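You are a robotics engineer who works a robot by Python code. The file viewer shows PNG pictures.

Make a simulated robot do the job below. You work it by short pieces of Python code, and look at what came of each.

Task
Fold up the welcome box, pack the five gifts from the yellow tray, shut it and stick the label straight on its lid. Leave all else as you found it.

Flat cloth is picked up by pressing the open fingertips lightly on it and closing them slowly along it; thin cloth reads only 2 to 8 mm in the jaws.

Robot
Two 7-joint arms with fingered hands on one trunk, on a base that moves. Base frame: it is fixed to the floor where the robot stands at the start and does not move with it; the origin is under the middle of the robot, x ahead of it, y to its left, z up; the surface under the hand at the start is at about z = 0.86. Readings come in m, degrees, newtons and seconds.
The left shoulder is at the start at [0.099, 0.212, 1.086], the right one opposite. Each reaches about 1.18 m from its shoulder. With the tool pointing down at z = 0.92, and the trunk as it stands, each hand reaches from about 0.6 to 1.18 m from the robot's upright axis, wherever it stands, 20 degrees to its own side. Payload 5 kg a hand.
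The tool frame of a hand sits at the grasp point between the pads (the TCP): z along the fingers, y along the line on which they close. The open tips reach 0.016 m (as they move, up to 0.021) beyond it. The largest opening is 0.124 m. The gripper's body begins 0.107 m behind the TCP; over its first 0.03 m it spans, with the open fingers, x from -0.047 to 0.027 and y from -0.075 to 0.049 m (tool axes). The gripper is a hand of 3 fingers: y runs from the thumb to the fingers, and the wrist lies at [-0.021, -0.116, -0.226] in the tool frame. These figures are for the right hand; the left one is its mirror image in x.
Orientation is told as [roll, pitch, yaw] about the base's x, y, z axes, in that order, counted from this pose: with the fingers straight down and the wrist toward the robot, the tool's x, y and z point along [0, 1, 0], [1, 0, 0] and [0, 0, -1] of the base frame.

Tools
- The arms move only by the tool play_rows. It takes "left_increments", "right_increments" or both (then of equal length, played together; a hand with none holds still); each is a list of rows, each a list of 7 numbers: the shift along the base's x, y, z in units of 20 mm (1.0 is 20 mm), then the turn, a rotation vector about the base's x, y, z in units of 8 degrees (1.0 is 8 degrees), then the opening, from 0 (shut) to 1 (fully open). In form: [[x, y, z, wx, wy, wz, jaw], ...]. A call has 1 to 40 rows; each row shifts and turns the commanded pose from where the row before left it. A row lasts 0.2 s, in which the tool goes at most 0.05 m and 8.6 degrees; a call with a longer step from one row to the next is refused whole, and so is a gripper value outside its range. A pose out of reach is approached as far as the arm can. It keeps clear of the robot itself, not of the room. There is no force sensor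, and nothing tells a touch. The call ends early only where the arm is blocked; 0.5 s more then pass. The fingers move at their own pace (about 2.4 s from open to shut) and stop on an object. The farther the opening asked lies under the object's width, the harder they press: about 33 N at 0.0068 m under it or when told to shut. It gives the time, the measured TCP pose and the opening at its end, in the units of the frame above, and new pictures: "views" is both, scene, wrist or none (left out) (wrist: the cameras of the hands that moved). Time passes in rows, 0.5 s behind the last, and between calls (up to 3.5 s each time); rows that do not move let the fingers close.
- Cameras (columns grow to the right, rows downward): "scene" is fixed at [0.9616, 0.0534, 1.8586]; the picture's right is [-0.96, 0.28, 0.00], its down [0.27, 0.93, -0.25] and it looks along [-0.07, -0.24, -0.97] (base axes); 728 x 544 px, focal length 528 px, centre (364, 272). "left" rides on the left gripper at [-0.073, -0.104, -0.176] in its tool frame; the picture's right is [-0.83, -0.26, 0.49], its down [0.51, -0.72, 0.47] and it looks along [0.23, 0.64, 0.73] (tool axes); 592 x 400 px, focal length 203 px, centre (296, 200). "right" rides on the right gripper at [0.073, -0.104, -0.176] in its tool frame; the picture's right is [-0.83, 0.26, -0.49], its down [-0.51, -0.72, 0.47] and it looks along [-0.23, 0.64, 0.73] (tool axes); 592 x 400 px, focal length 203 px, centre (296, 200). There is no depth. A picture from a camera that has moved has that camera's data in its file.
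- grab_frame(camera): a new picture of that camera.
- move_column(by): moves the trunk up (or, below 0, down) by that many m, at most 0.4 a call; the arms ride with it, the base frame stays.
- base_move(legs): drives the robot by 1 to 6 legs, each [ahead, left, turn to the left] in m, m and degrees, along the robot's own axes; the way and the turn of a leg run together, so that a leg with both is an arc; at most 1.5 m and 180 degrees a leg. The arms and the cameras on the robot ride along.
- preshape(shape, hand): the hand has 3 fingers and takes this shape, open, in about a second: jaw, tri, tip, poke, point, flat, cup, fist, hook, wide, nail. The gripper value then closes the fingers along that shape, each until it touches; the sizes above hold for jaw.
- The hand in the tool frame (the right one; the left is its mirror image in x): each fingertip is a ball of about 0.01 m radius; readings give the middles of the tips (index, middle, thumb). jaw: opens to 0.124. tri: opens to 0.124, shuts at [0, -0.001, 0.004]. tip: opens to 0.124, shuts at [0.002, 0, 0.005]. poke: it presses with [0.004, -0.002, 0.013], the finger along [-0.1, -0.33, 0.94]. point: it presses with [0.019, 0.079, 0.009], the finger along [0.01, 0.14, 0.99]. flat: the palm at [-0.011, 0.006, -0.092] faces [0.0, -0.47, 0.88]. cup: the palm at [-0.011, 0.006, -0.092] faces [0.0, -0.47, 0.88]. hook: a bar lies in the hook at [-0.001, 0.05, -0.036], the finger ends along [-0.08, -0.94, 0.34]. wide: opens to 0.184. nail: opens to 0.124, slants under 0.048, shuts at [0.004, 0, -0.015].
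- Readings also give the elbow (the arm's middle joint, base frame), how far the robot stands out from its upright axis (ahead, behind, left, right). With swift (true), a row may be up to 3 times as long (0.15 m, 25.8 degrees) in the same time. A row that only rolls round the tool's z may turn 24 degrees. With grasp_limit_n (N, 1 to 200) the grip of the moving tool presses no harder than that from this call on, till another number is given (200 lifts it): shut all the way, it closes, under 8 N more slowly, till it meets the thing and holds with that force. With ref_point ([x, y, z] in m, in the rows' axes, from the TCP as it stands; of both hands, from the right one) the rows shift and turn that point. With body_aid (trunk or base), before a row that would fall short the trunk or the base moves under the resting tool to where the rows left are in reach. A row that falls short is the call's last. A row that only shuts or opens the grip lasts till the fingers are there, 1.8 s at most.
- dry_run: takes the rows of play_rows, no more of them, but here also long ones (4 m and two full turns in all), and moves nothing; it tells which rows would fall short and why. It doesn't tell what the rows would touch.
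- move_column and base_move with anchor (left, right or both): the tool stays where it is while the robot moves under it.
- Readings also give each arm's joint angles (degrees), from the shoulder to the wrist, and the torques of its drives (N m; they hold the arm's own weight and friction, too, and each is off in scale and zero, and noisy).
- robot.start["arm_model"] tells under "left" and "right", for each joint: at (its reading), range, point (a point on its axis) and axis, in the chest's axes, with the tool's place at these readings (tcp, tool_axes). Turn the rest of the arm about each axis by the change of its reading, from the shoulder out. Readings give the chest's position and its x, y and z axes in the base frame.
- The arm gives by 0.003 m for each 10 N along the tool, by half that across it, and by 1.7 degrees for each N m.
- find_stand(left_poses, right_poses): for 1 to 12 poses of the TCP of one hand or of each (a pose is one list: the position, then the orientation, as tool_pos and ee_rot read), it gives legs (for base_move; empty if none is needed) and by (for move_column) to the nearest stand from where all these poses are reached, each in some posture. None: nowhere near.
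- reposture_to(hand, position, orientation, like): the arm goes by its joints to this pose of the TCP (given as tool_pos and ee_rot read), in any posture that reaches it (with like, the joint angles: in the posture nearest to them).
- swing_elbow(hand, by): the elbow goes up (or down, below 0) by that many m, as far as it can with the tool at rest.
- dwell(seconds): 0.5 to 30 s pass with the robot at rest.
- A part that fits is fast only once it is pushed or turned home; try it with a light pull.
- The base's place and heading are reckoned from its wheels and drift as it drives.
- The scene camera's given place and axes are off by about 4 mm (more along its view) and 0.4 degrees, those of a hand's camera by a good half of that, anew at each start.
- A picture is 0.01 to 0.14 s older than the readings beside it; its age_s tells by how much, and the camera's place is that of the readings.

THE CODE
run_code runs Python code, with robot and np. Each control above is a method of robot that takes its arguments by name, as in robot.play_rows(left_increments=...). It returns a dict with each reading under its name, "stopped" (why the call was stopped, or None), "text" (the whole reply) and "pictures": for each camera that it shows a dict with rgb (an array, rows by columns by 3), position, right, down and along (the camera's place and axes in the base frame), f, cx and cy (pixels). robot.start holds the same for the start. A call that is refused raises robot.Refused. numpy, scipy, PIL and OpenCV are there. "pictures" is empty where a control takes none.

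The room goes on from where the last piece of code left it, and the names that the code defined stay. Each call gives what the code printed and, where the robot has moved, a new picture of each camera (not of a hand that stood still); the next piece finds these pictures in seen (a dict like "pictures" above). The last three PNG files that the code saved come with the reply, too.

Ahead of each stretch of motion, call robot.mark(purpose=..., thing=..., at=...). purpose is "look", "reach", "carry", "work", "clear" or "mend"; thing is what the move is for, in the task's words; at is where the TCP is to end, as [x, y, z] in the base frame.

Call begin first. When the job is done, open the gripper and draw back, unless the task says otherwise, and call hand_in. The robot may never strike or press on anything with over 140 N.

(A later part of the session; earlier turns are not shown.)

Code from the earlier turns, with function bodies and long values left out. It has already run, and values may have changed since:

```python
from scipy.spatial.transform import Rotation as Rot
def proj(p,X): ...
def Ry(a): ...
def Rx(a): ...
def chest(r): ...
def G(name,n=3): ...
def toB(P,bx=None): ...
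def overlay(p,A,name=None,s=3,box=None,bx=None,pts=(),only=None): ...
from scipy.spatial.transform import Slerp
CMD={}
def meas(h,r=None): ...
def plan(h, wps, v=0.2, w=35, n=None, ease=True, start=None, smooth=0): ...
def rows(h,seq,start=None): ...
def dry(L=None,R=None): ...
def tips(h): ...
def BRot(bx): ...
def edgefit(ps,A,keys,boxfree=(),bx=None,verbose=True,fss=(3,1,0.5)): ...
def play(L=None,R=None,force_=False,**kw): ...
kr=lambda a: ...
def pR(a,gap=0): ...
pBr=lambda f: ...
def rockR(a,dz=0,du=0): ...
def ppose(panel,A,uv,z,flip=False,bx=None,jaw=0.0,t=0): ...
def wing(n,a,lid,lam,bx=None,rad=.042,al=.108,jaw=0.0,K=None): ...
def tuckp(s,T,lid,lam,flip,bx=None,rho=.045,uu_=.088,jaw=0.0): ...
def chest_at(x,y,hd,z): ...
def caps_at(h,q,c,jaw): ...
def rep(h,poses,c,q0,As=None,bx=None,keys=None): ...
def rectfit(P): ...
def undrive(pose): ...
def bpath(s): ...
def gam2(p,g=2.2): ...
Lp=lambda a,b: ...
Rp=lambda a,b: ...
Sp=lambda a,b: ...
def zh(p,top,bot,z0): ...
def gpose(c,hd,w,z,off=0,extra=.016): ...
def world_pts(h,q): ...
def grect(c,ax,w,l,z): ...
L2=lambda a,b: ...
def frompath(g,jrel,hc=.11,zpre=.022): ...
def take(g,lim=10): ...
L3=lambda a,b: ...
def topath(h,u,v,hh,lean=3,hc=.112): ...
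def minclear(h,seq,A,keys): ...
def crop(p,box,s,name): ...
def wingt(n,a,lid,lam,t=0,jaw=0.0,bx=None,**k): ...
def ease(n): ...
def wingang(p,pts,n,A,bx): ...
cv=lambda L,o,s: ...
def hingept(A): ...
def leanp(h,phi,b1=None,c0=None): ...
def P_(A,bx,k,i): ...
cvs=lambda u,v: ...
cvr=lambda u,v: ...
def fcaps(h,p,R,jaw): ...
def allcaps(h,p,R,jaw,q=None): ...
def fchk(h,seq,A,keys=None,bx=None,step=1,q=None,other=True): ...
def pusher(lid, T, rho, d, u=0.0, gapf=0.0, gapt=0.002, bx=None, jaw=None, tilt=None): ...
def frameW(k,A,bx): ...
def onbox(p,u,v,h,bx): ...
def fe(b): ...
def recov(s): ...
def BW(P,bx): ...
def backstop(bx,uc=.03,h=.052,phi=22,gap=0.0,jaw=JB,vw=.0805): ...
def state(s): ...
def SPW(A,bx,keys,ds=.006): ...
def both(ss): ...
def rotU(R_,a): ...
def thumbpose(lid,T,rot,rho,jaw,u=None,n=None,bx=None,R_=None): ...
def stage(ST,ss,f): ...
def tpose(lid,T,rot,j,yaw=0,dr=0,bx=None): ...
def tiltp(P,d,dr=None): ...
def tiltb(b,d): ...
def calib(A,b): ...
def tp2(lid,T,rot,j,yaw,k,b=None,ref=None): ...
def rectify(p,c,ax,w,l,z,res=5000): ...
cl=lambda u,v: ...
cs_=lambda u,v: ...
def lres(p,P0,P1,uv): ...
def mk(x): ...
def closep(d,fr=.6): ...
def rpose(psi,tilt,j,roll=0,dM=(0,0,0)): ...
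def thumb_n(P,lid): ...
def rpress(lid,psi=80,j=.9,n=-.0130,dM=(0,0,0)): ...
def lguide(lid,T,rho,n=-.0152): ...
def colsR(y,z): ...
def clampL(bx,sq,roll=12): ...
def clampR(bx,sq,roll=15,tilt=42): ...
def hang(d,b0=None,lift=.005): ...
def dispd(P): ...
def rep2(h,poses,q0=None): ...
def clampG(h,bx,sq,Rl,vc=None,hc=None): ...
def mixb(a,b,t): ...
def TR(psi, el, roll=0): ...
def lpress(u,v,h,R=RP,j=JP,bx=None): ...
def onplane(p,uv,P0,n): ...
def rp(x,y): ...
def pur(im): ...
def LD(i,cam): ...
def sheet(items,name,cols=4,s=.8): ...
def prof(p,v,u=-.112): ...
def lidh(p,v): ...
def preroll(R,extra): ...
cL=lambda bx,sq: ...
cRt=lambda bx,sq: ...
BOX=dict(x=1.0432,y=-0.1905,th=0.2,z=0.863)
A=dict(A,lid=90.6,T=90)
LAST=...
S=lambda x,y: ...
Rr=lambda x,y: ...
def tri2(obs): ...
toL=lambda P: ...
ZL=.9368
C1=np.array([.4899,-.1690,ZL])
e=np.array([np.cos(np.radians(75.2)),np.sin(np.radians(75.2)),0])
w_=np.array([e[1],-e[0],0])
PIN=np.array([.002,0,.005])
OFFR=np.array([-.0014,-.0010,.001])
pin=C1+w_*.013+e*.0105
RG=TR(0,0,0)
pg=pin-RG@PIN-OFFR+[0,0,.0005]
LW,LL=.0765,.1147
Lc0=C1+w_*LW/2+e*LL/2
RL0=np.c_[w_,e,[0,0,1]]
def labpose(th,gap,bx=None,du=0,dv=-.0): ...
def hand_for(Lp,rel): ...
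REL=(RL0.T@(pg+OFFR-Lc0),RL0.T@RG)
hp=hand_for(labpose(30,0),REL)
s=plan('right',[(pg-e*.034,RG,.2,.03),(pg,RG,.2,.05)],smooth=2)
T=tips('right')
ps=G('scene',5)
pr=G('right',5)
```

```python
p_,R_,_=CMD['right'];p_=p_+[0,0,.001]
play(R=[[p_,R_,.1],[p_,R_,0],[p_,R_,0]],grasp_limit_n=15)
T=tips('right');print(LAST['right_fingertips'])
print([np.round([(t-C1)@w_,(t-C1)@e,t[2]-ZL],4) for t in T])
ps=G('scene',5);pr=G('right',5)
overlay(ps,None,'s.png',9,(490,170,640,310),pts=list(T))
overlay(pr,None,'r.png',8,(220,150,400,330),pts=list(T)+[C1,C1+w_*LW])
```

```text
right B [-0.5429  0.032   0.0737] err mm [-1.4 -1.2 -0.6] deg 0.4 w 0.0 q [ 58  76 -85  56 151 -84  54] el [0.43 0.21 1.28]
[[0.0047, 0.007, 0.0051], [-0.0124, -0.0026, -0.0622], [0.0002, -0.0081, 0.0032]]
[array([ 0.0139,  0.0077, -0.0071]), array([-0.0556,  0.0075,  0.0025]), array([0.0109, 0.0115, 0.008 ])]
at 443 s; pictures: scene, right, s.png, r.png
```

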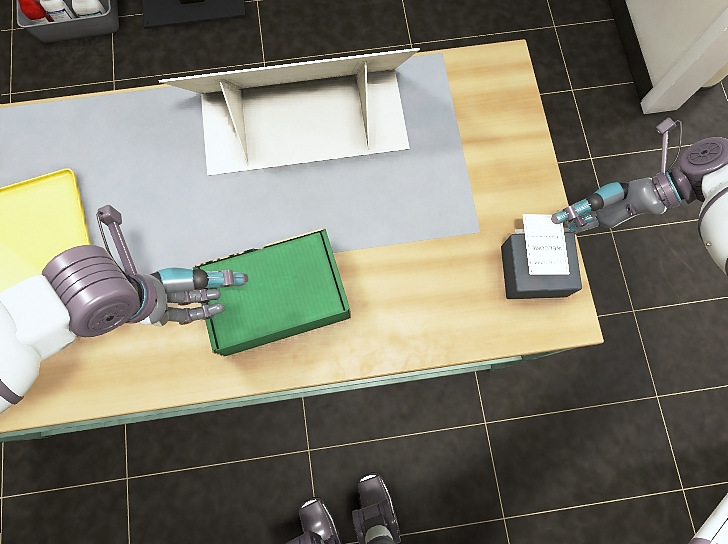

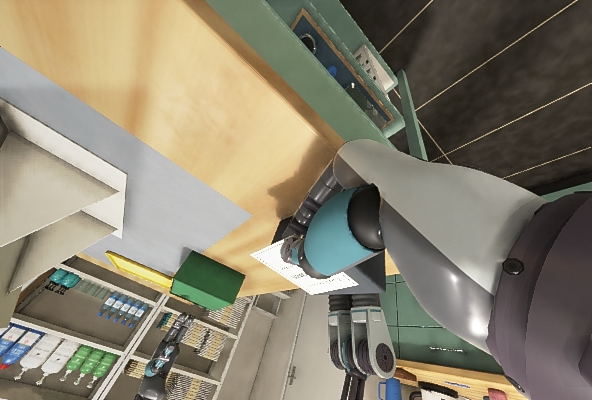

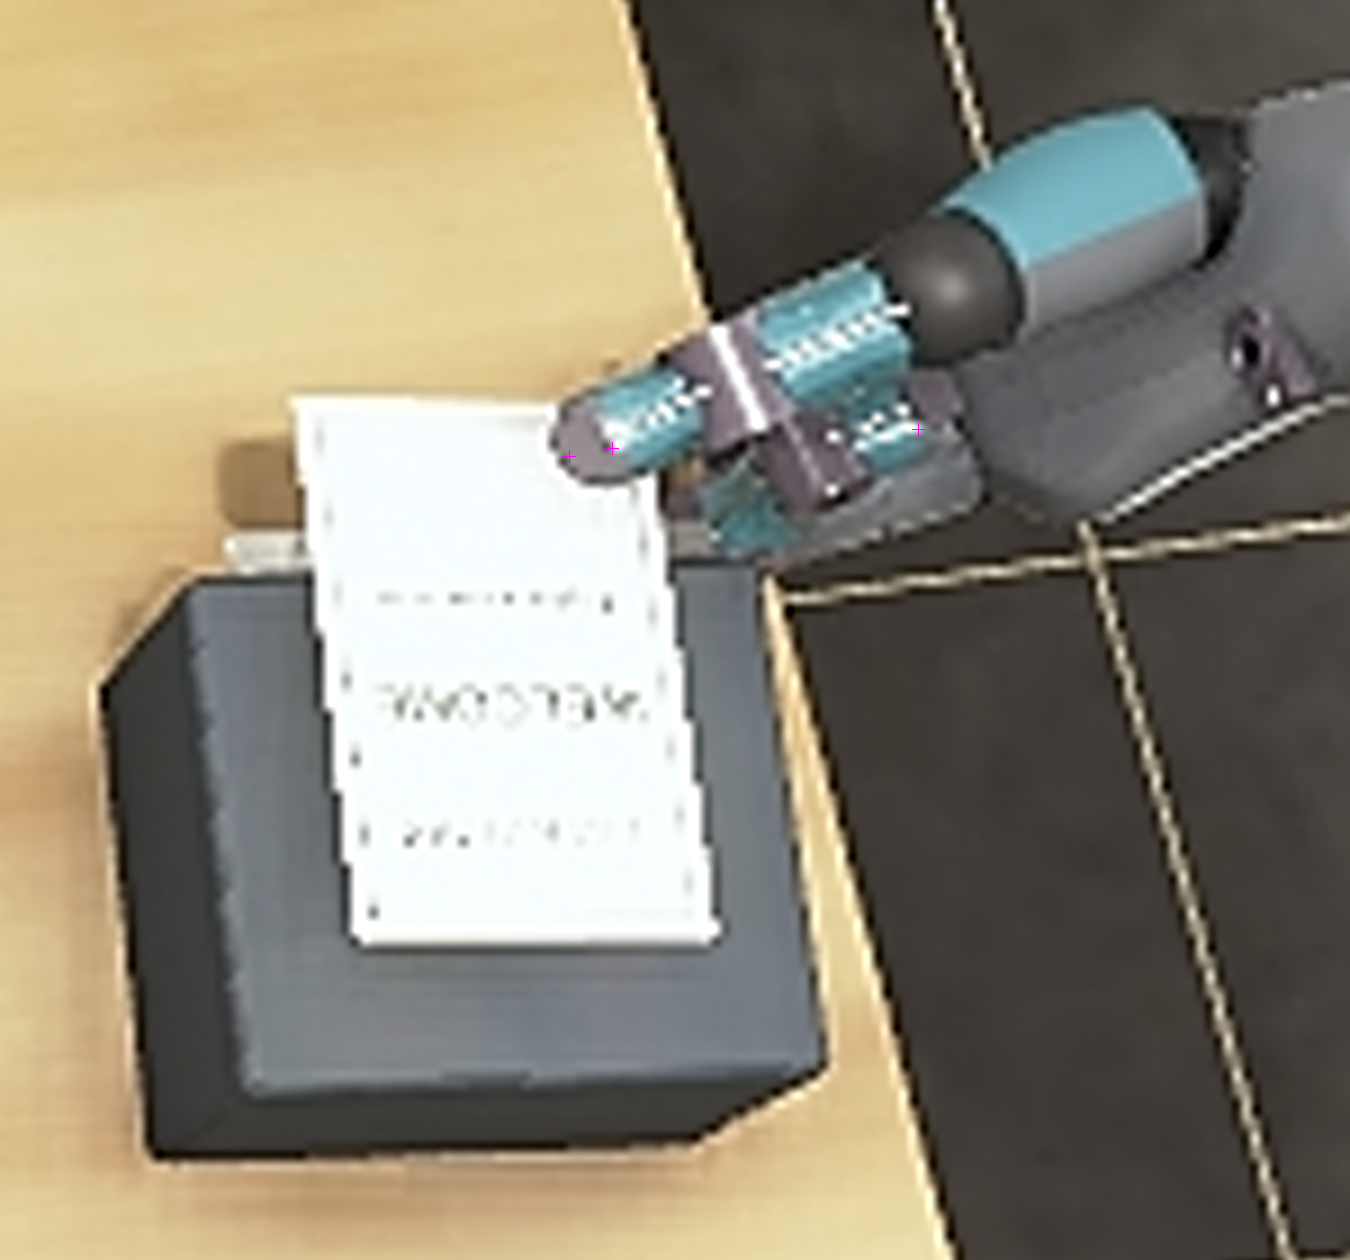

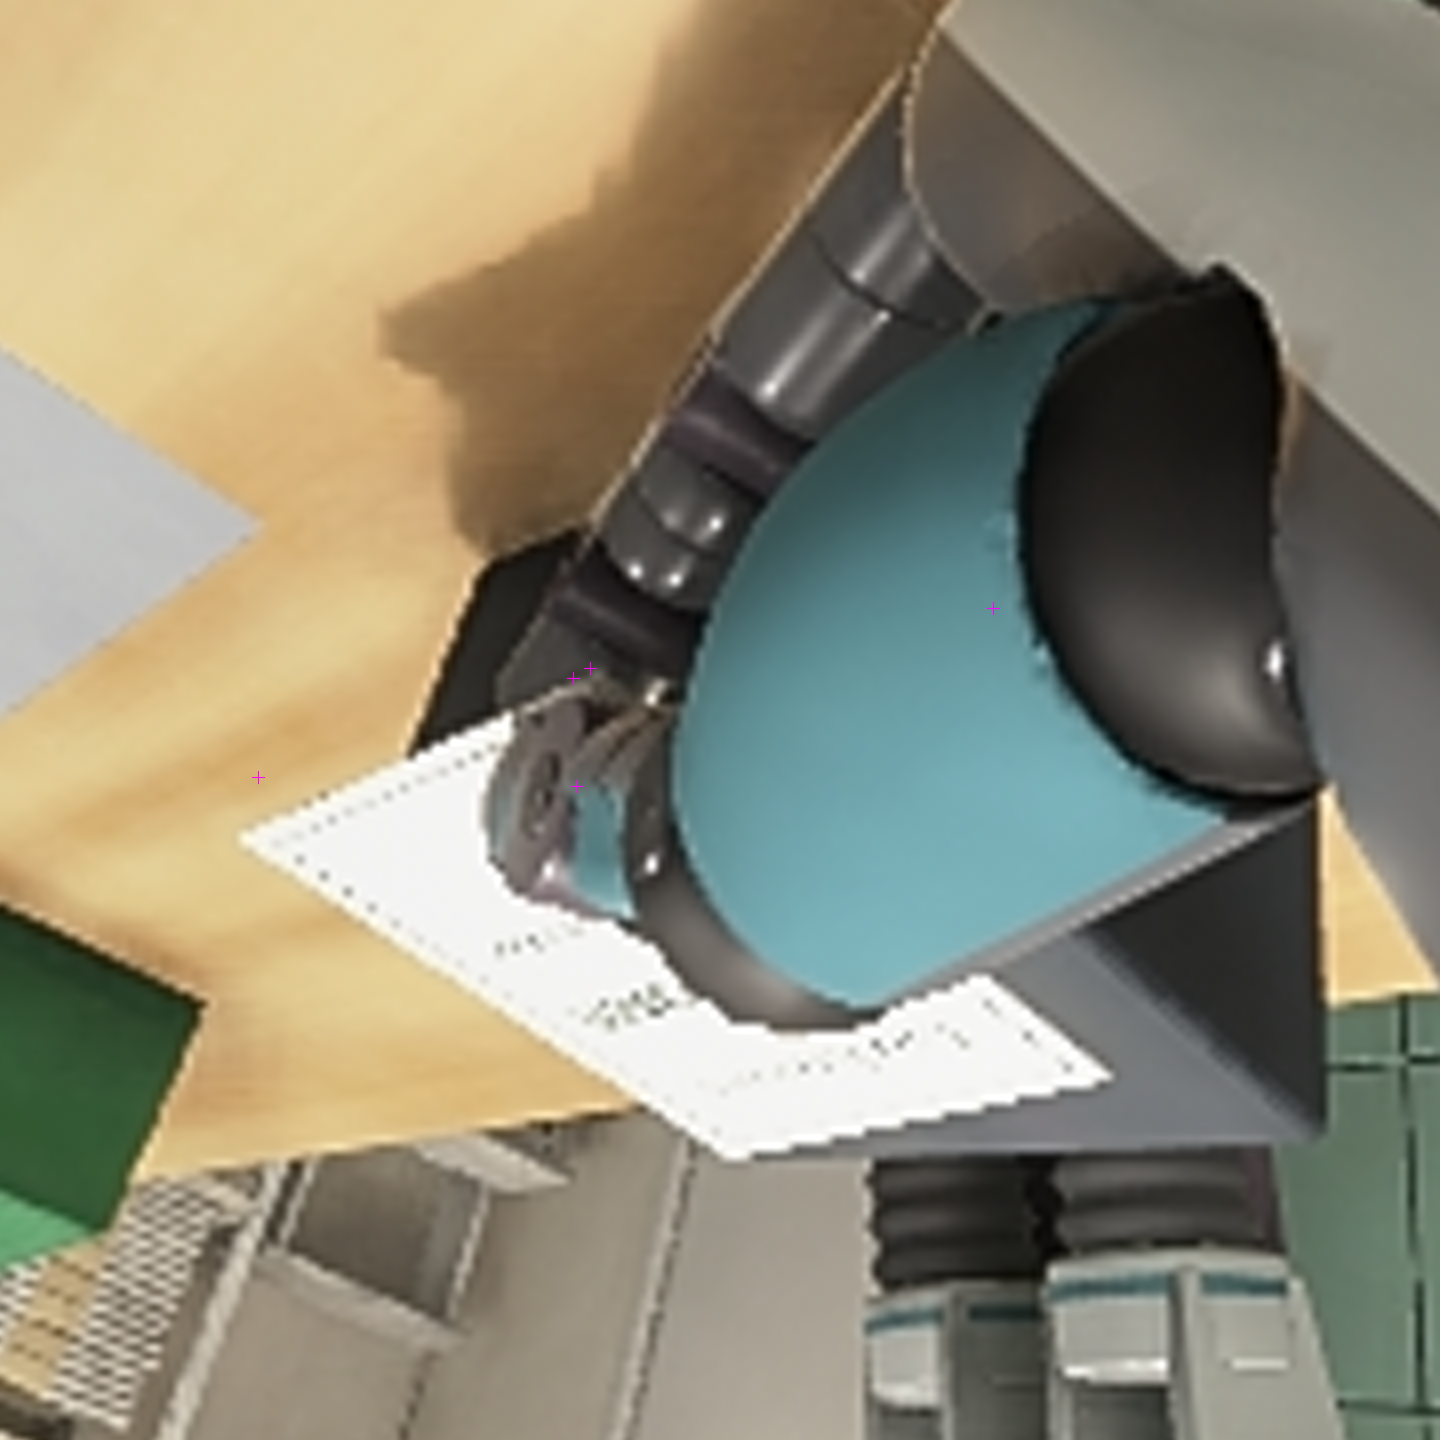

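```python
p_,R_,_=CMD['right']
robot.mark(purpose='carry',thing='label',at=[float(x) for x in hp[0]])
play(R=plan('right',[(p_+[0,-.001,.025],R_,0,.04),(p_+[.012,-.012,.06],R_,0,.07)],smooth=1))
T=tips('right');print(LAST['right_fingertips'])
ps=G('scene',5);pr=G('right',5)
overlay(ps,None,'s.png',9,(490,170,640,310),pts=list(T))
overlay(pr,None,'r.png',8,(220,150,400,330),pts=list(T))
```

```text
right B [-0.5293  0.0223  0.1338] err mm [ 0.2  1.2 -0.5] deg 0.2 w 0.0 q [ 61  79 -82  62 149 -85  60] el [0.42 0.22 1.31]
[[0.0045, 0.0068, 0.005], [-0.0128, -0.0029, -0.0711], [0.0005, -0.0077, 0.0035]]
at 445 s; pictures: scene, right, s.png, r.png
```

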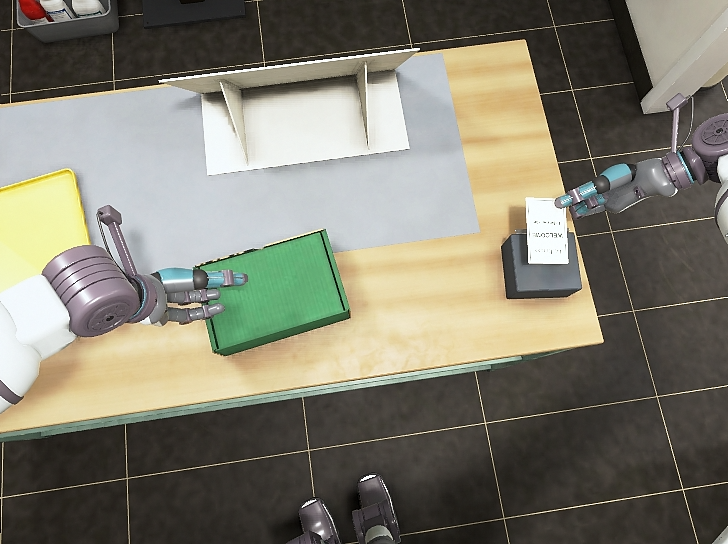

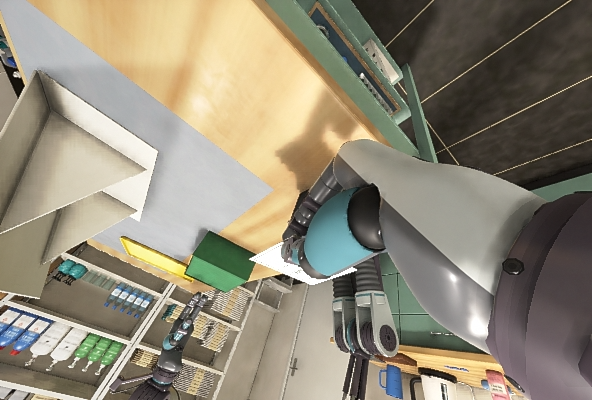

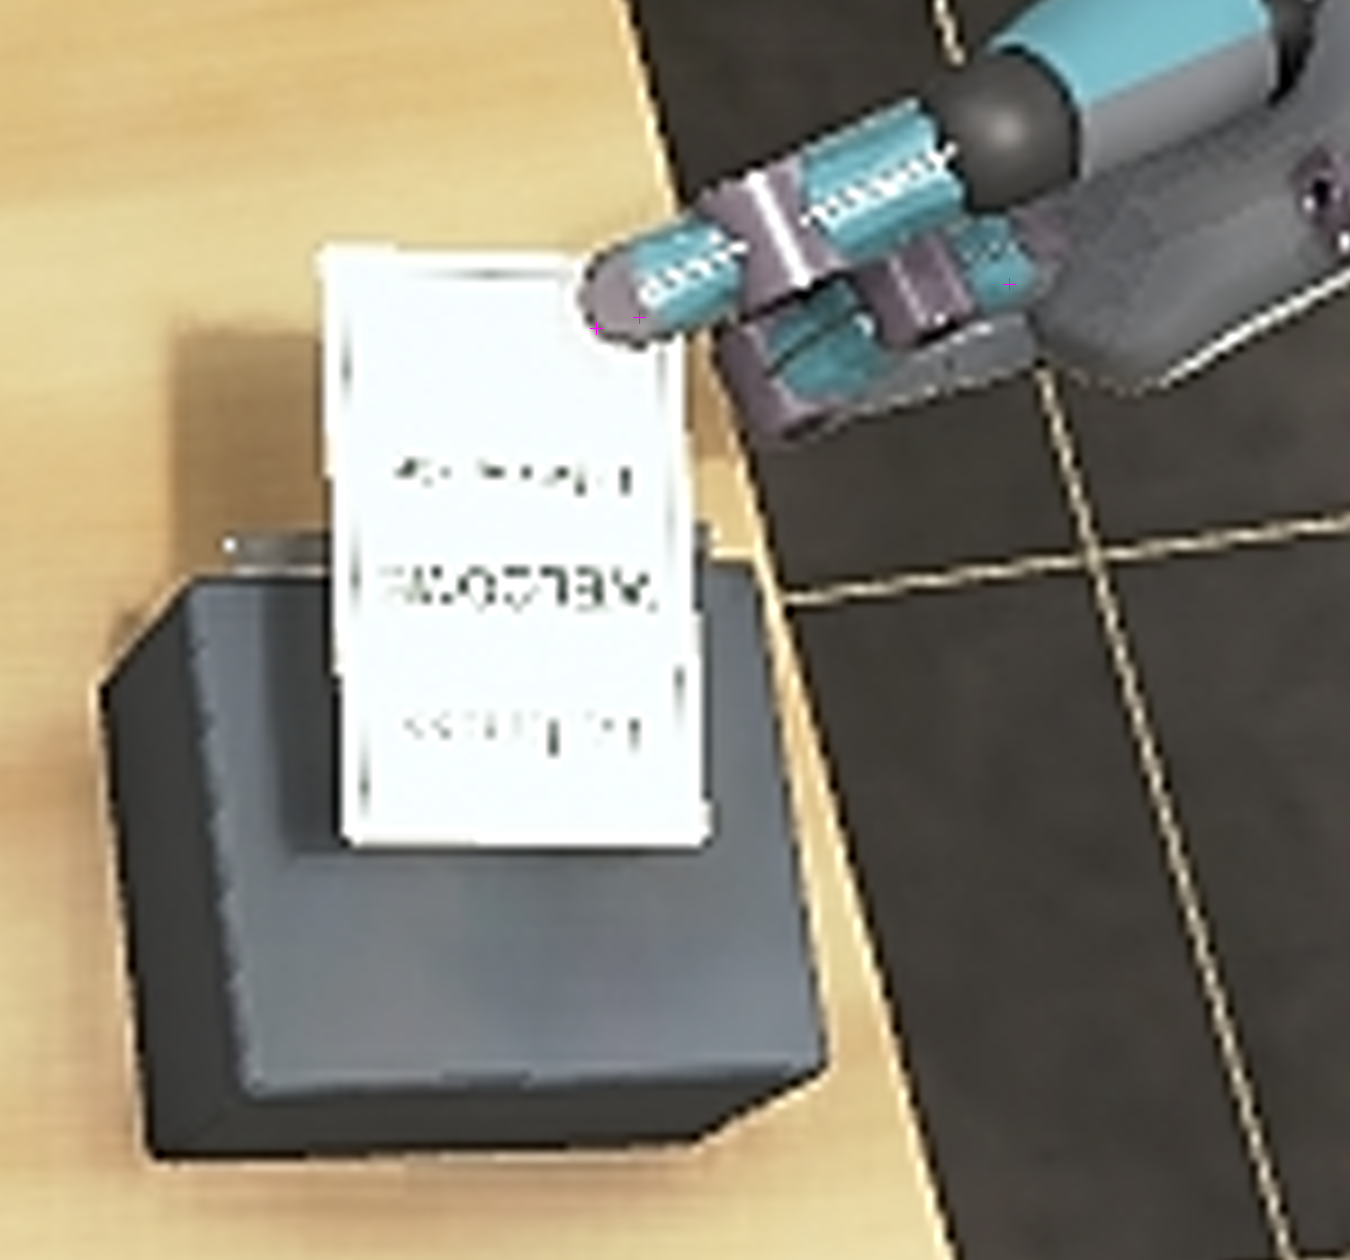

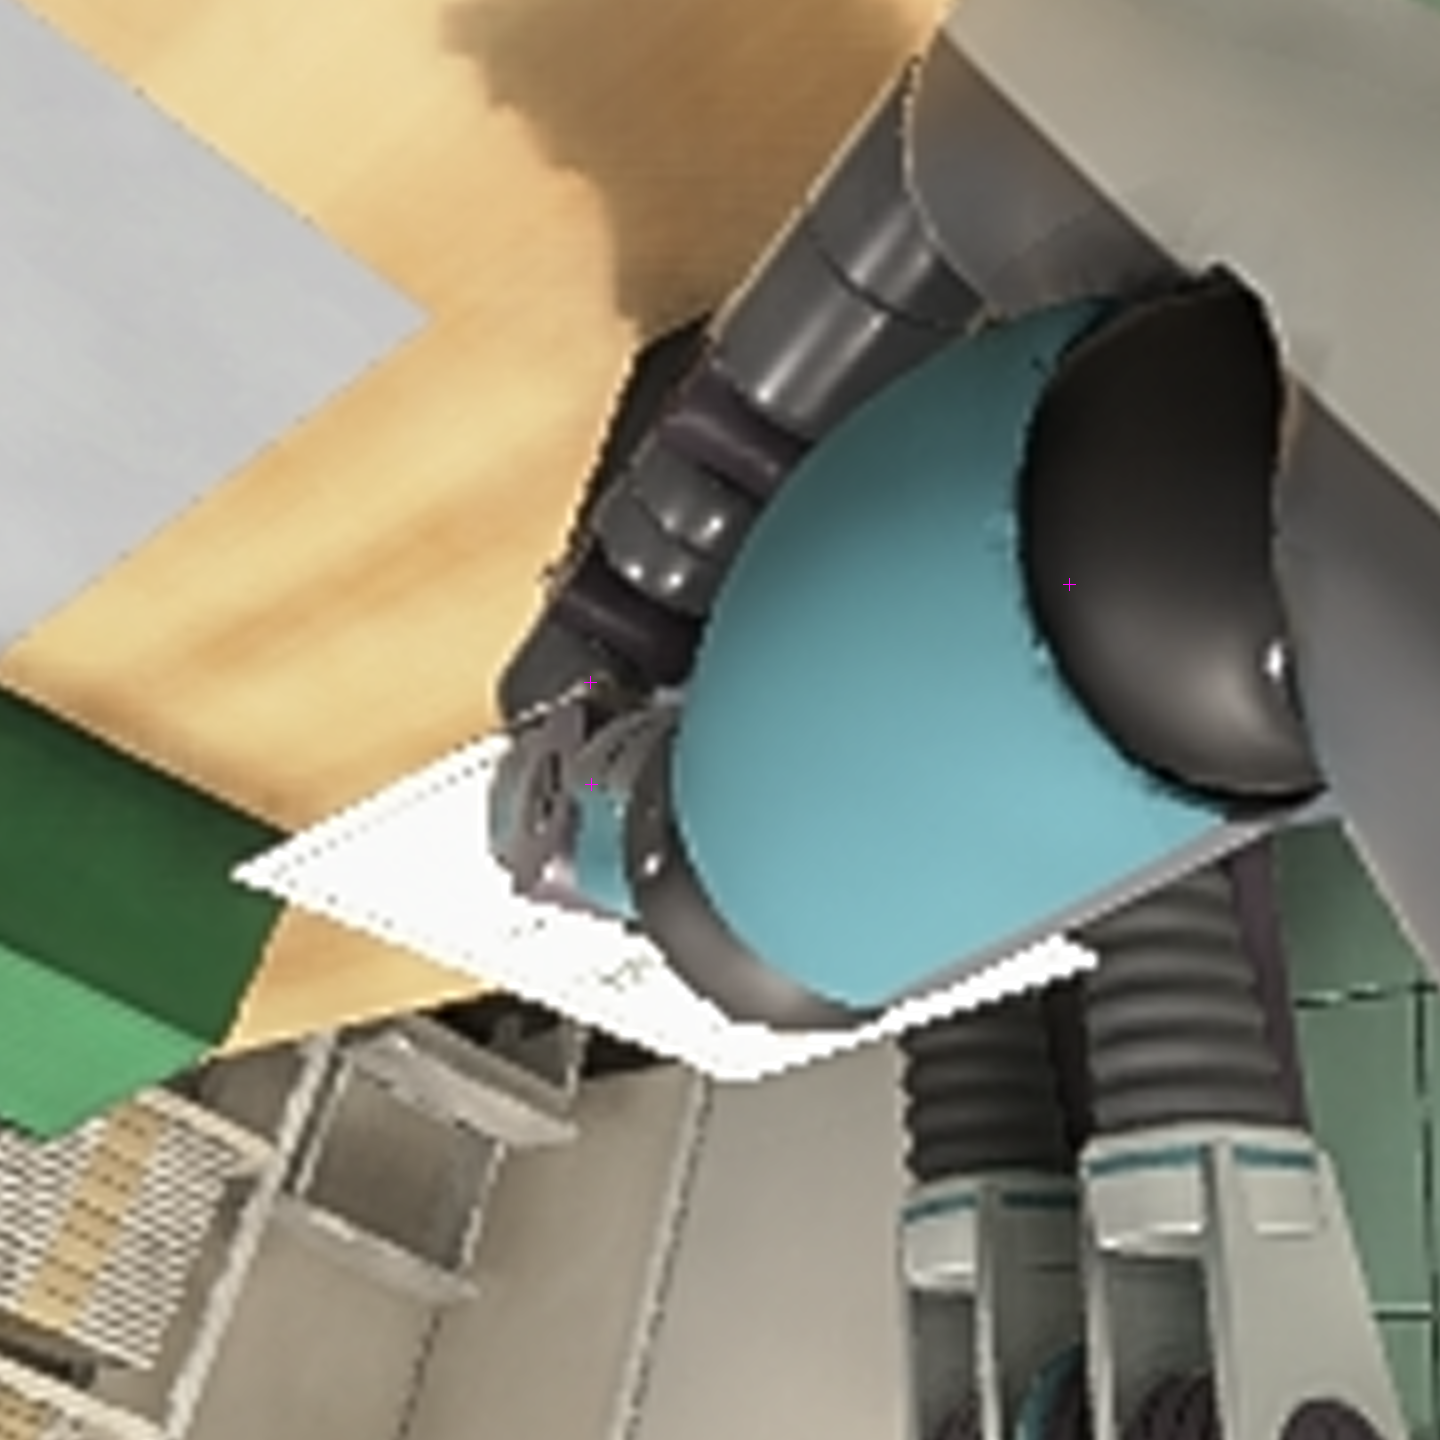

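```python
from scipy.optimize import least_squares
LW,LL=.0765,.1147
LCN={'f+':[LW/2,-LL/2,0],'f-':[-LW/2,-LL/2,0],'r-':[-LW/2,LL/2,0],'r+':[LW/2,LL/2,0]}
def labfit(obs,c0,Q0):
    def un(x): return c0+x[:3]/1000,Rot.from_rotvec(np.radians(x[3:])).as_matrix()@Q0
    def f(x):
        c_,Q=un(x);return np.concatenate([proj(p,c_+Q@LCN[k])-uv for p,k,uv in obs])
    r_=least_squares(f,np.zeros(6));print('res',np.round(r_.fun,1));return un(r_.x)
S=lambda x,y:np.array((490+x/9,170+y/9));Rr=lambda x,y:np.array((220+x/8,150+y/8))
obs=[(ps,'f+',S(320,246)),(ps,'r+',S(346,845)),(ps,'r-',S(708,845)),(pr,'f+',Rr(233,875)),(pr,'f-',Rr(600,678)),(pr,'r-',Rr(1100,960)),(pr,'r+',Rr(728,1082))]
cl_,Ql=labfit(obs,Lc0+[.012,-.012,.06],RL0)
print(cl_,np.round(Ql,3))
p0,R0_=meas('right')
REL=(Ql.T@(p0-cl_),Ql.T@R0_)
print('tcp in label',REL[0],np.round(REL[1],2))
for t in T: print(np.round(Ql.T@(t-cl_)+[LW/2,LL/2,0],4))
c=chest(LAST)
for th in(20,24,28):
    hp=hand_for(labpose(th,0),REL);print(th,toB(hp[0]),np.round(hp[1][:,2],2))
    pts={'tip':[.0045,.007,.005],'dip':[.006,.022,-.014],'pip':[.008,.036,-.037],'mpip':[-.017,.036,-.036],'mcp':[.009,.035,-.088],'mmcp':[-.016,.035,-.088]}
    print({k:round(float(toB(hp[0]+hp[1]@v)[2]-.0805),4) for k,v in pts.items()})
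    rep2('right',[[np.array([.8,-.24,1.01]),TR(8,15,0),0],[*hp,0]])
```

```text
res [ 0.7  0.4  0.3 -0.   0.1  0.3 -0.1 -0.3 -0.2  0.  -1.1  0.2  0.7 -0.1]
[ 0.5542 -0.1347  0.9974] [[ 0.95   0.273 -0.151]
 [-0.238  0.947  0.214]
 [ 0.202 -0.167  0.965]]
tcp in label [-0.0301 -0.0444 -0.002 ] [[ 0.24 -0.2   0.95]
 [-0.95  0.17  0.27]
 [-0.21 -0.97 -0.15]]
[ 0.0127  0.0112 -0.0103]
[-0.0619  0.0052  0.014 ]
[0.0132 0.0122 0.0048]
20 [-0.0266 -0.0444  0.102 ] [ 0.84  0.28 -0.46]
{'tip': 0.012, 'dip': 0.0078, 'pip': 0.0062, 'mpip': 0.0127, 'mcp': 0.0304, 'mmcp': 0.0374}
r [73, 71, -82, 92, 121, -67, 95] 0.0 [(np.float64(0.121), 'mid1'), (np.float64(0.122), 'i0'), (np.float64(0.122), 'idx1')] disp (np.float64(0.095), 'hand')
r [81, 48, -90, 92, 108, -75, 127] 0.0 [(np.float64(0.082), 'i0'), (np.float64(0.089), 'idx1'), (np.float64(0.089), 'm0')] disp (np.float64(0.233), 'fore')
24 [-0.025  -0.0444  0.1064] [ 0.81  0.28 -0.52]
{'tip': 0.0164, 'dip': 0.0139, 'pip': 0.0141, 'mpip': 0.0208, 'mcp': 0.0412, 'mmcp': 0.0485}
r [73, 71, -82, 92, 121, -67, 95] 0.0 [(np.float64(0.121), 'mid1'), (np.float64(0.122), 'i0'), (np.float64(0.122), 'idx1')] disp (np.float64(0.095), 'hand')
r [82, 47, -91, 93, 105, -77, 131] 0.0 [(np.float64(0.087), 'i0'), (np.float64(0.087), 'idx1'), (np.float64(0.094), 'm0')] disp (np.float64(0.241), 'fore')
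28 [-0.023  -0.0444  0.1108] [ 0.77  0.27 -0.58]
{'tip': 0.0207, 'dip': 0.0198, 'pip': 0.0219, 'mpip': 0.0288, 'mcp': 0.0518, 'mmcp': 0.0593}
r [73, 71, -82, 92, 121, -67, 95] 0.0 [(np.float64(0.121), 'mid1'), (np.float64(0.122), 'i0'), (np.float64(0.122), 'idx1')] disp (np.float64(0.095), 'hand')
r [84, 46, -92, 93, 103, -80, 135] 0.0 [(np.float64(0.091), 'i0'), (np.float64(0.097), 'idx1'), (np.float64(0.099), 'm0')] disp (np.float64(0.256), 'fore')
at 445 s; pictures: none, as the robot has not moved
```

```python
Aq,bq=edgefit([ps],A,[],('x','y','th'),BOX)
LIDS=0.8  # lid slope, front lower
def labpose(th,gap,bx=None,du=0,dv=.002):
    bx=bx or BOX;Ql_=BRot(bx)@Rx(LIDS);Q=Ql_@Ry(th)
    o=BW((0,0,.0800),bx);edge=o+Ql_@[LW/2+du,dv,gap];return edge-Q@[LW/2,0,0],Q
TH=29
hv=hand_for(labpose(TH,.009),REL)
p_,R_,_=CMD['right']
mixR=lambda a,b,t:Slerp([0,1],Rot.from_matrix([a,b]))(t).as_matrix()
s=plan('right',[(np.array([.60,-.19,1.015]),mixR(R_,hv[1],.15),0),(np.array([.90,-.232,1.02]),mixR(R_,hv[1],.85),0),(hv[0]+[-.012,0,.02],hv[1],0,.16),(*hv,0,.05)],v=.22,smooth=2)
print(len(s),dry(None,s))
for r_ in s[::2]+[s[-1]]:
    Q=r_[1]@REL[1].T;cc_=r_[0]-Q@REL[0];cs=[cc_+Q@v for v in LCN.values()]
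    print(np.round(r_[0],3),'label low',round(min(x[2] for x in cs),3))
_=fchk('right',s,A,step=3)
```

```text
{} {'x': 1.0414, 'y': -0.188, 'th': 0.019, 'z': 0.863, 'rx': 0.0, 'ry': 0.0} inl 0.76
17 every row is in reach
right fingertips at the last pose, as now bent (base frame): [[1.02, -0.236, 0.973], [0.966, -0.242, 1.031], [1.027, -0.234, 0.987]]
[ 0.532 -0.175  1.001] label low 0.985
[ 0.597 -0.188  1.012] label low 0.997
[ 0.681 -0.201  1.016] label low 1.002
[ 0.767 -0.213  1.018] label low 0.997
[ 0.852 -0.225  1.019] label low 0.994
[ 0.927 -0.232  1.015] label low 0.987
[ 0.985 -0.233  1.005] label low 0.975
[ 1.014 -0.234  0.992] label low 0.96
[ 1.021 -0.234  0.983] label low 0.951
[ 1.021 -0.234  0.983] label low 0.951
0 [-0.511  0.017  0.138] 0.0 [ 62  80 -82  66 147 -83  62] 0.0 [(0.378, 'i0', 'R1'), (0.378, 'i0', 'R2')] (0.575, 'thumb1', 'thumb1') low 0.09 eas 0.33
3 [-0.405 -0.003  0.152] 0.0 [ 68  80 -81  82 134 -75  81] 0.0 [(0.276, 'i0', 'R1'), (0.276, 'i0', 'R2')] (0.463, 'thumb1', 'thumb1') low 0.117 eas 0.25
6 [-0.276 -0.022  0.155] 0.0 [ 75  73 -82  93 117 -76 105] 0.0 [(0.156, 'i0', 'R1'), (0.156, 'i0', 'R2')] (0.329, 'thumb1', 'thumb1') low 0.128 eas 0.12
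9 [-0.152 -0.038  0.155] 0.0 [ 81  60 -85  96 107 -82 124] 0.0 [(0.06, 'i0', 'R1'), (0.061, 'i0', 'R2')] (0.202, 'thumb1', 'thumb1') low 0.136 eas 0.09
12 [-0.058 -0.042  0.142] 0.0 [ 83  49 -88  95 104 -84 134] 0.0 [(0.041, 'i0', 'lid'), (0.045, 'idx1', 'R2')] (0.116, 'thumb1', 'thumb1') low 0.123 eas 0.09
15 [-0.025 -0.043  0.124] 0.0 [ 83  46 -89  93 103 -83 136] 0.0 [(0.023, 'i0', 'lid'), (0.028, 'idx1', 'lid')] (0.098, 'thumb1', 'thumb1') low 0.104 eas 0.09
16 [-0.022 -0.043  0.12 ] 0.0 [ 82  45 -89  93 102 -83 136] 0.0 [(0.019, 'i0', 'lid'), (0.024, 'idx1', 'lid')] (0.098, 'thumb1', 'thumb1') low 0.1 eas 0.09
at 445 s; pictures: scene
```

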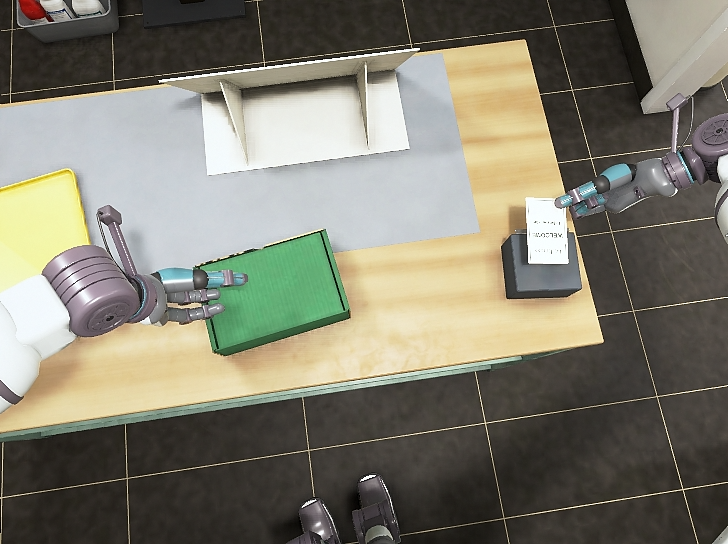

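```python
robot.mark(purpose='carry',thing='label',at=[float(x) for x in hv[0]])
play(R=s)
ps=G('scene',5);pr=G('right',5);pl=G('left',5)
def labnow():
    p0,R0_=meas('right');Q=R0_@REL[1].T;return p0-Q@REL[0],Q
cl_,Ql=labnow();cs=[cl_+Ql@v for v in LCN.values()];print([toB(x) for x in cs])
overlay(ps,A,'s.png',8,(185,215,365,370),pts=cs,only=['lid'])
overlay(pr,A,'r.png',6,(200,150,420,360),pts=cs,only=['lid'])
overlay(pl,A,'l.png',6,(240,130,440,340),pts=cs,only=['lid'])
```

```text
right B [-0.0236 -0.0444  0.1185] err mm [-1.1 -1.5 -1.2] deg 0.3 w 0.0 q [ 83  46 -89  94 103 -83 136] el [ 0.59 -0.01  1.28]
[array([ 0.0373, -0.0571,  0.0872]), array([-0.0298, -0.0574,  0.1241]), array([-0.0295,  0.0573,  0.1255]), array([0.0376, 0.0575, 0.0887])]
at 449 s; pictures: scene, right, s.png, r.png, l.png
```

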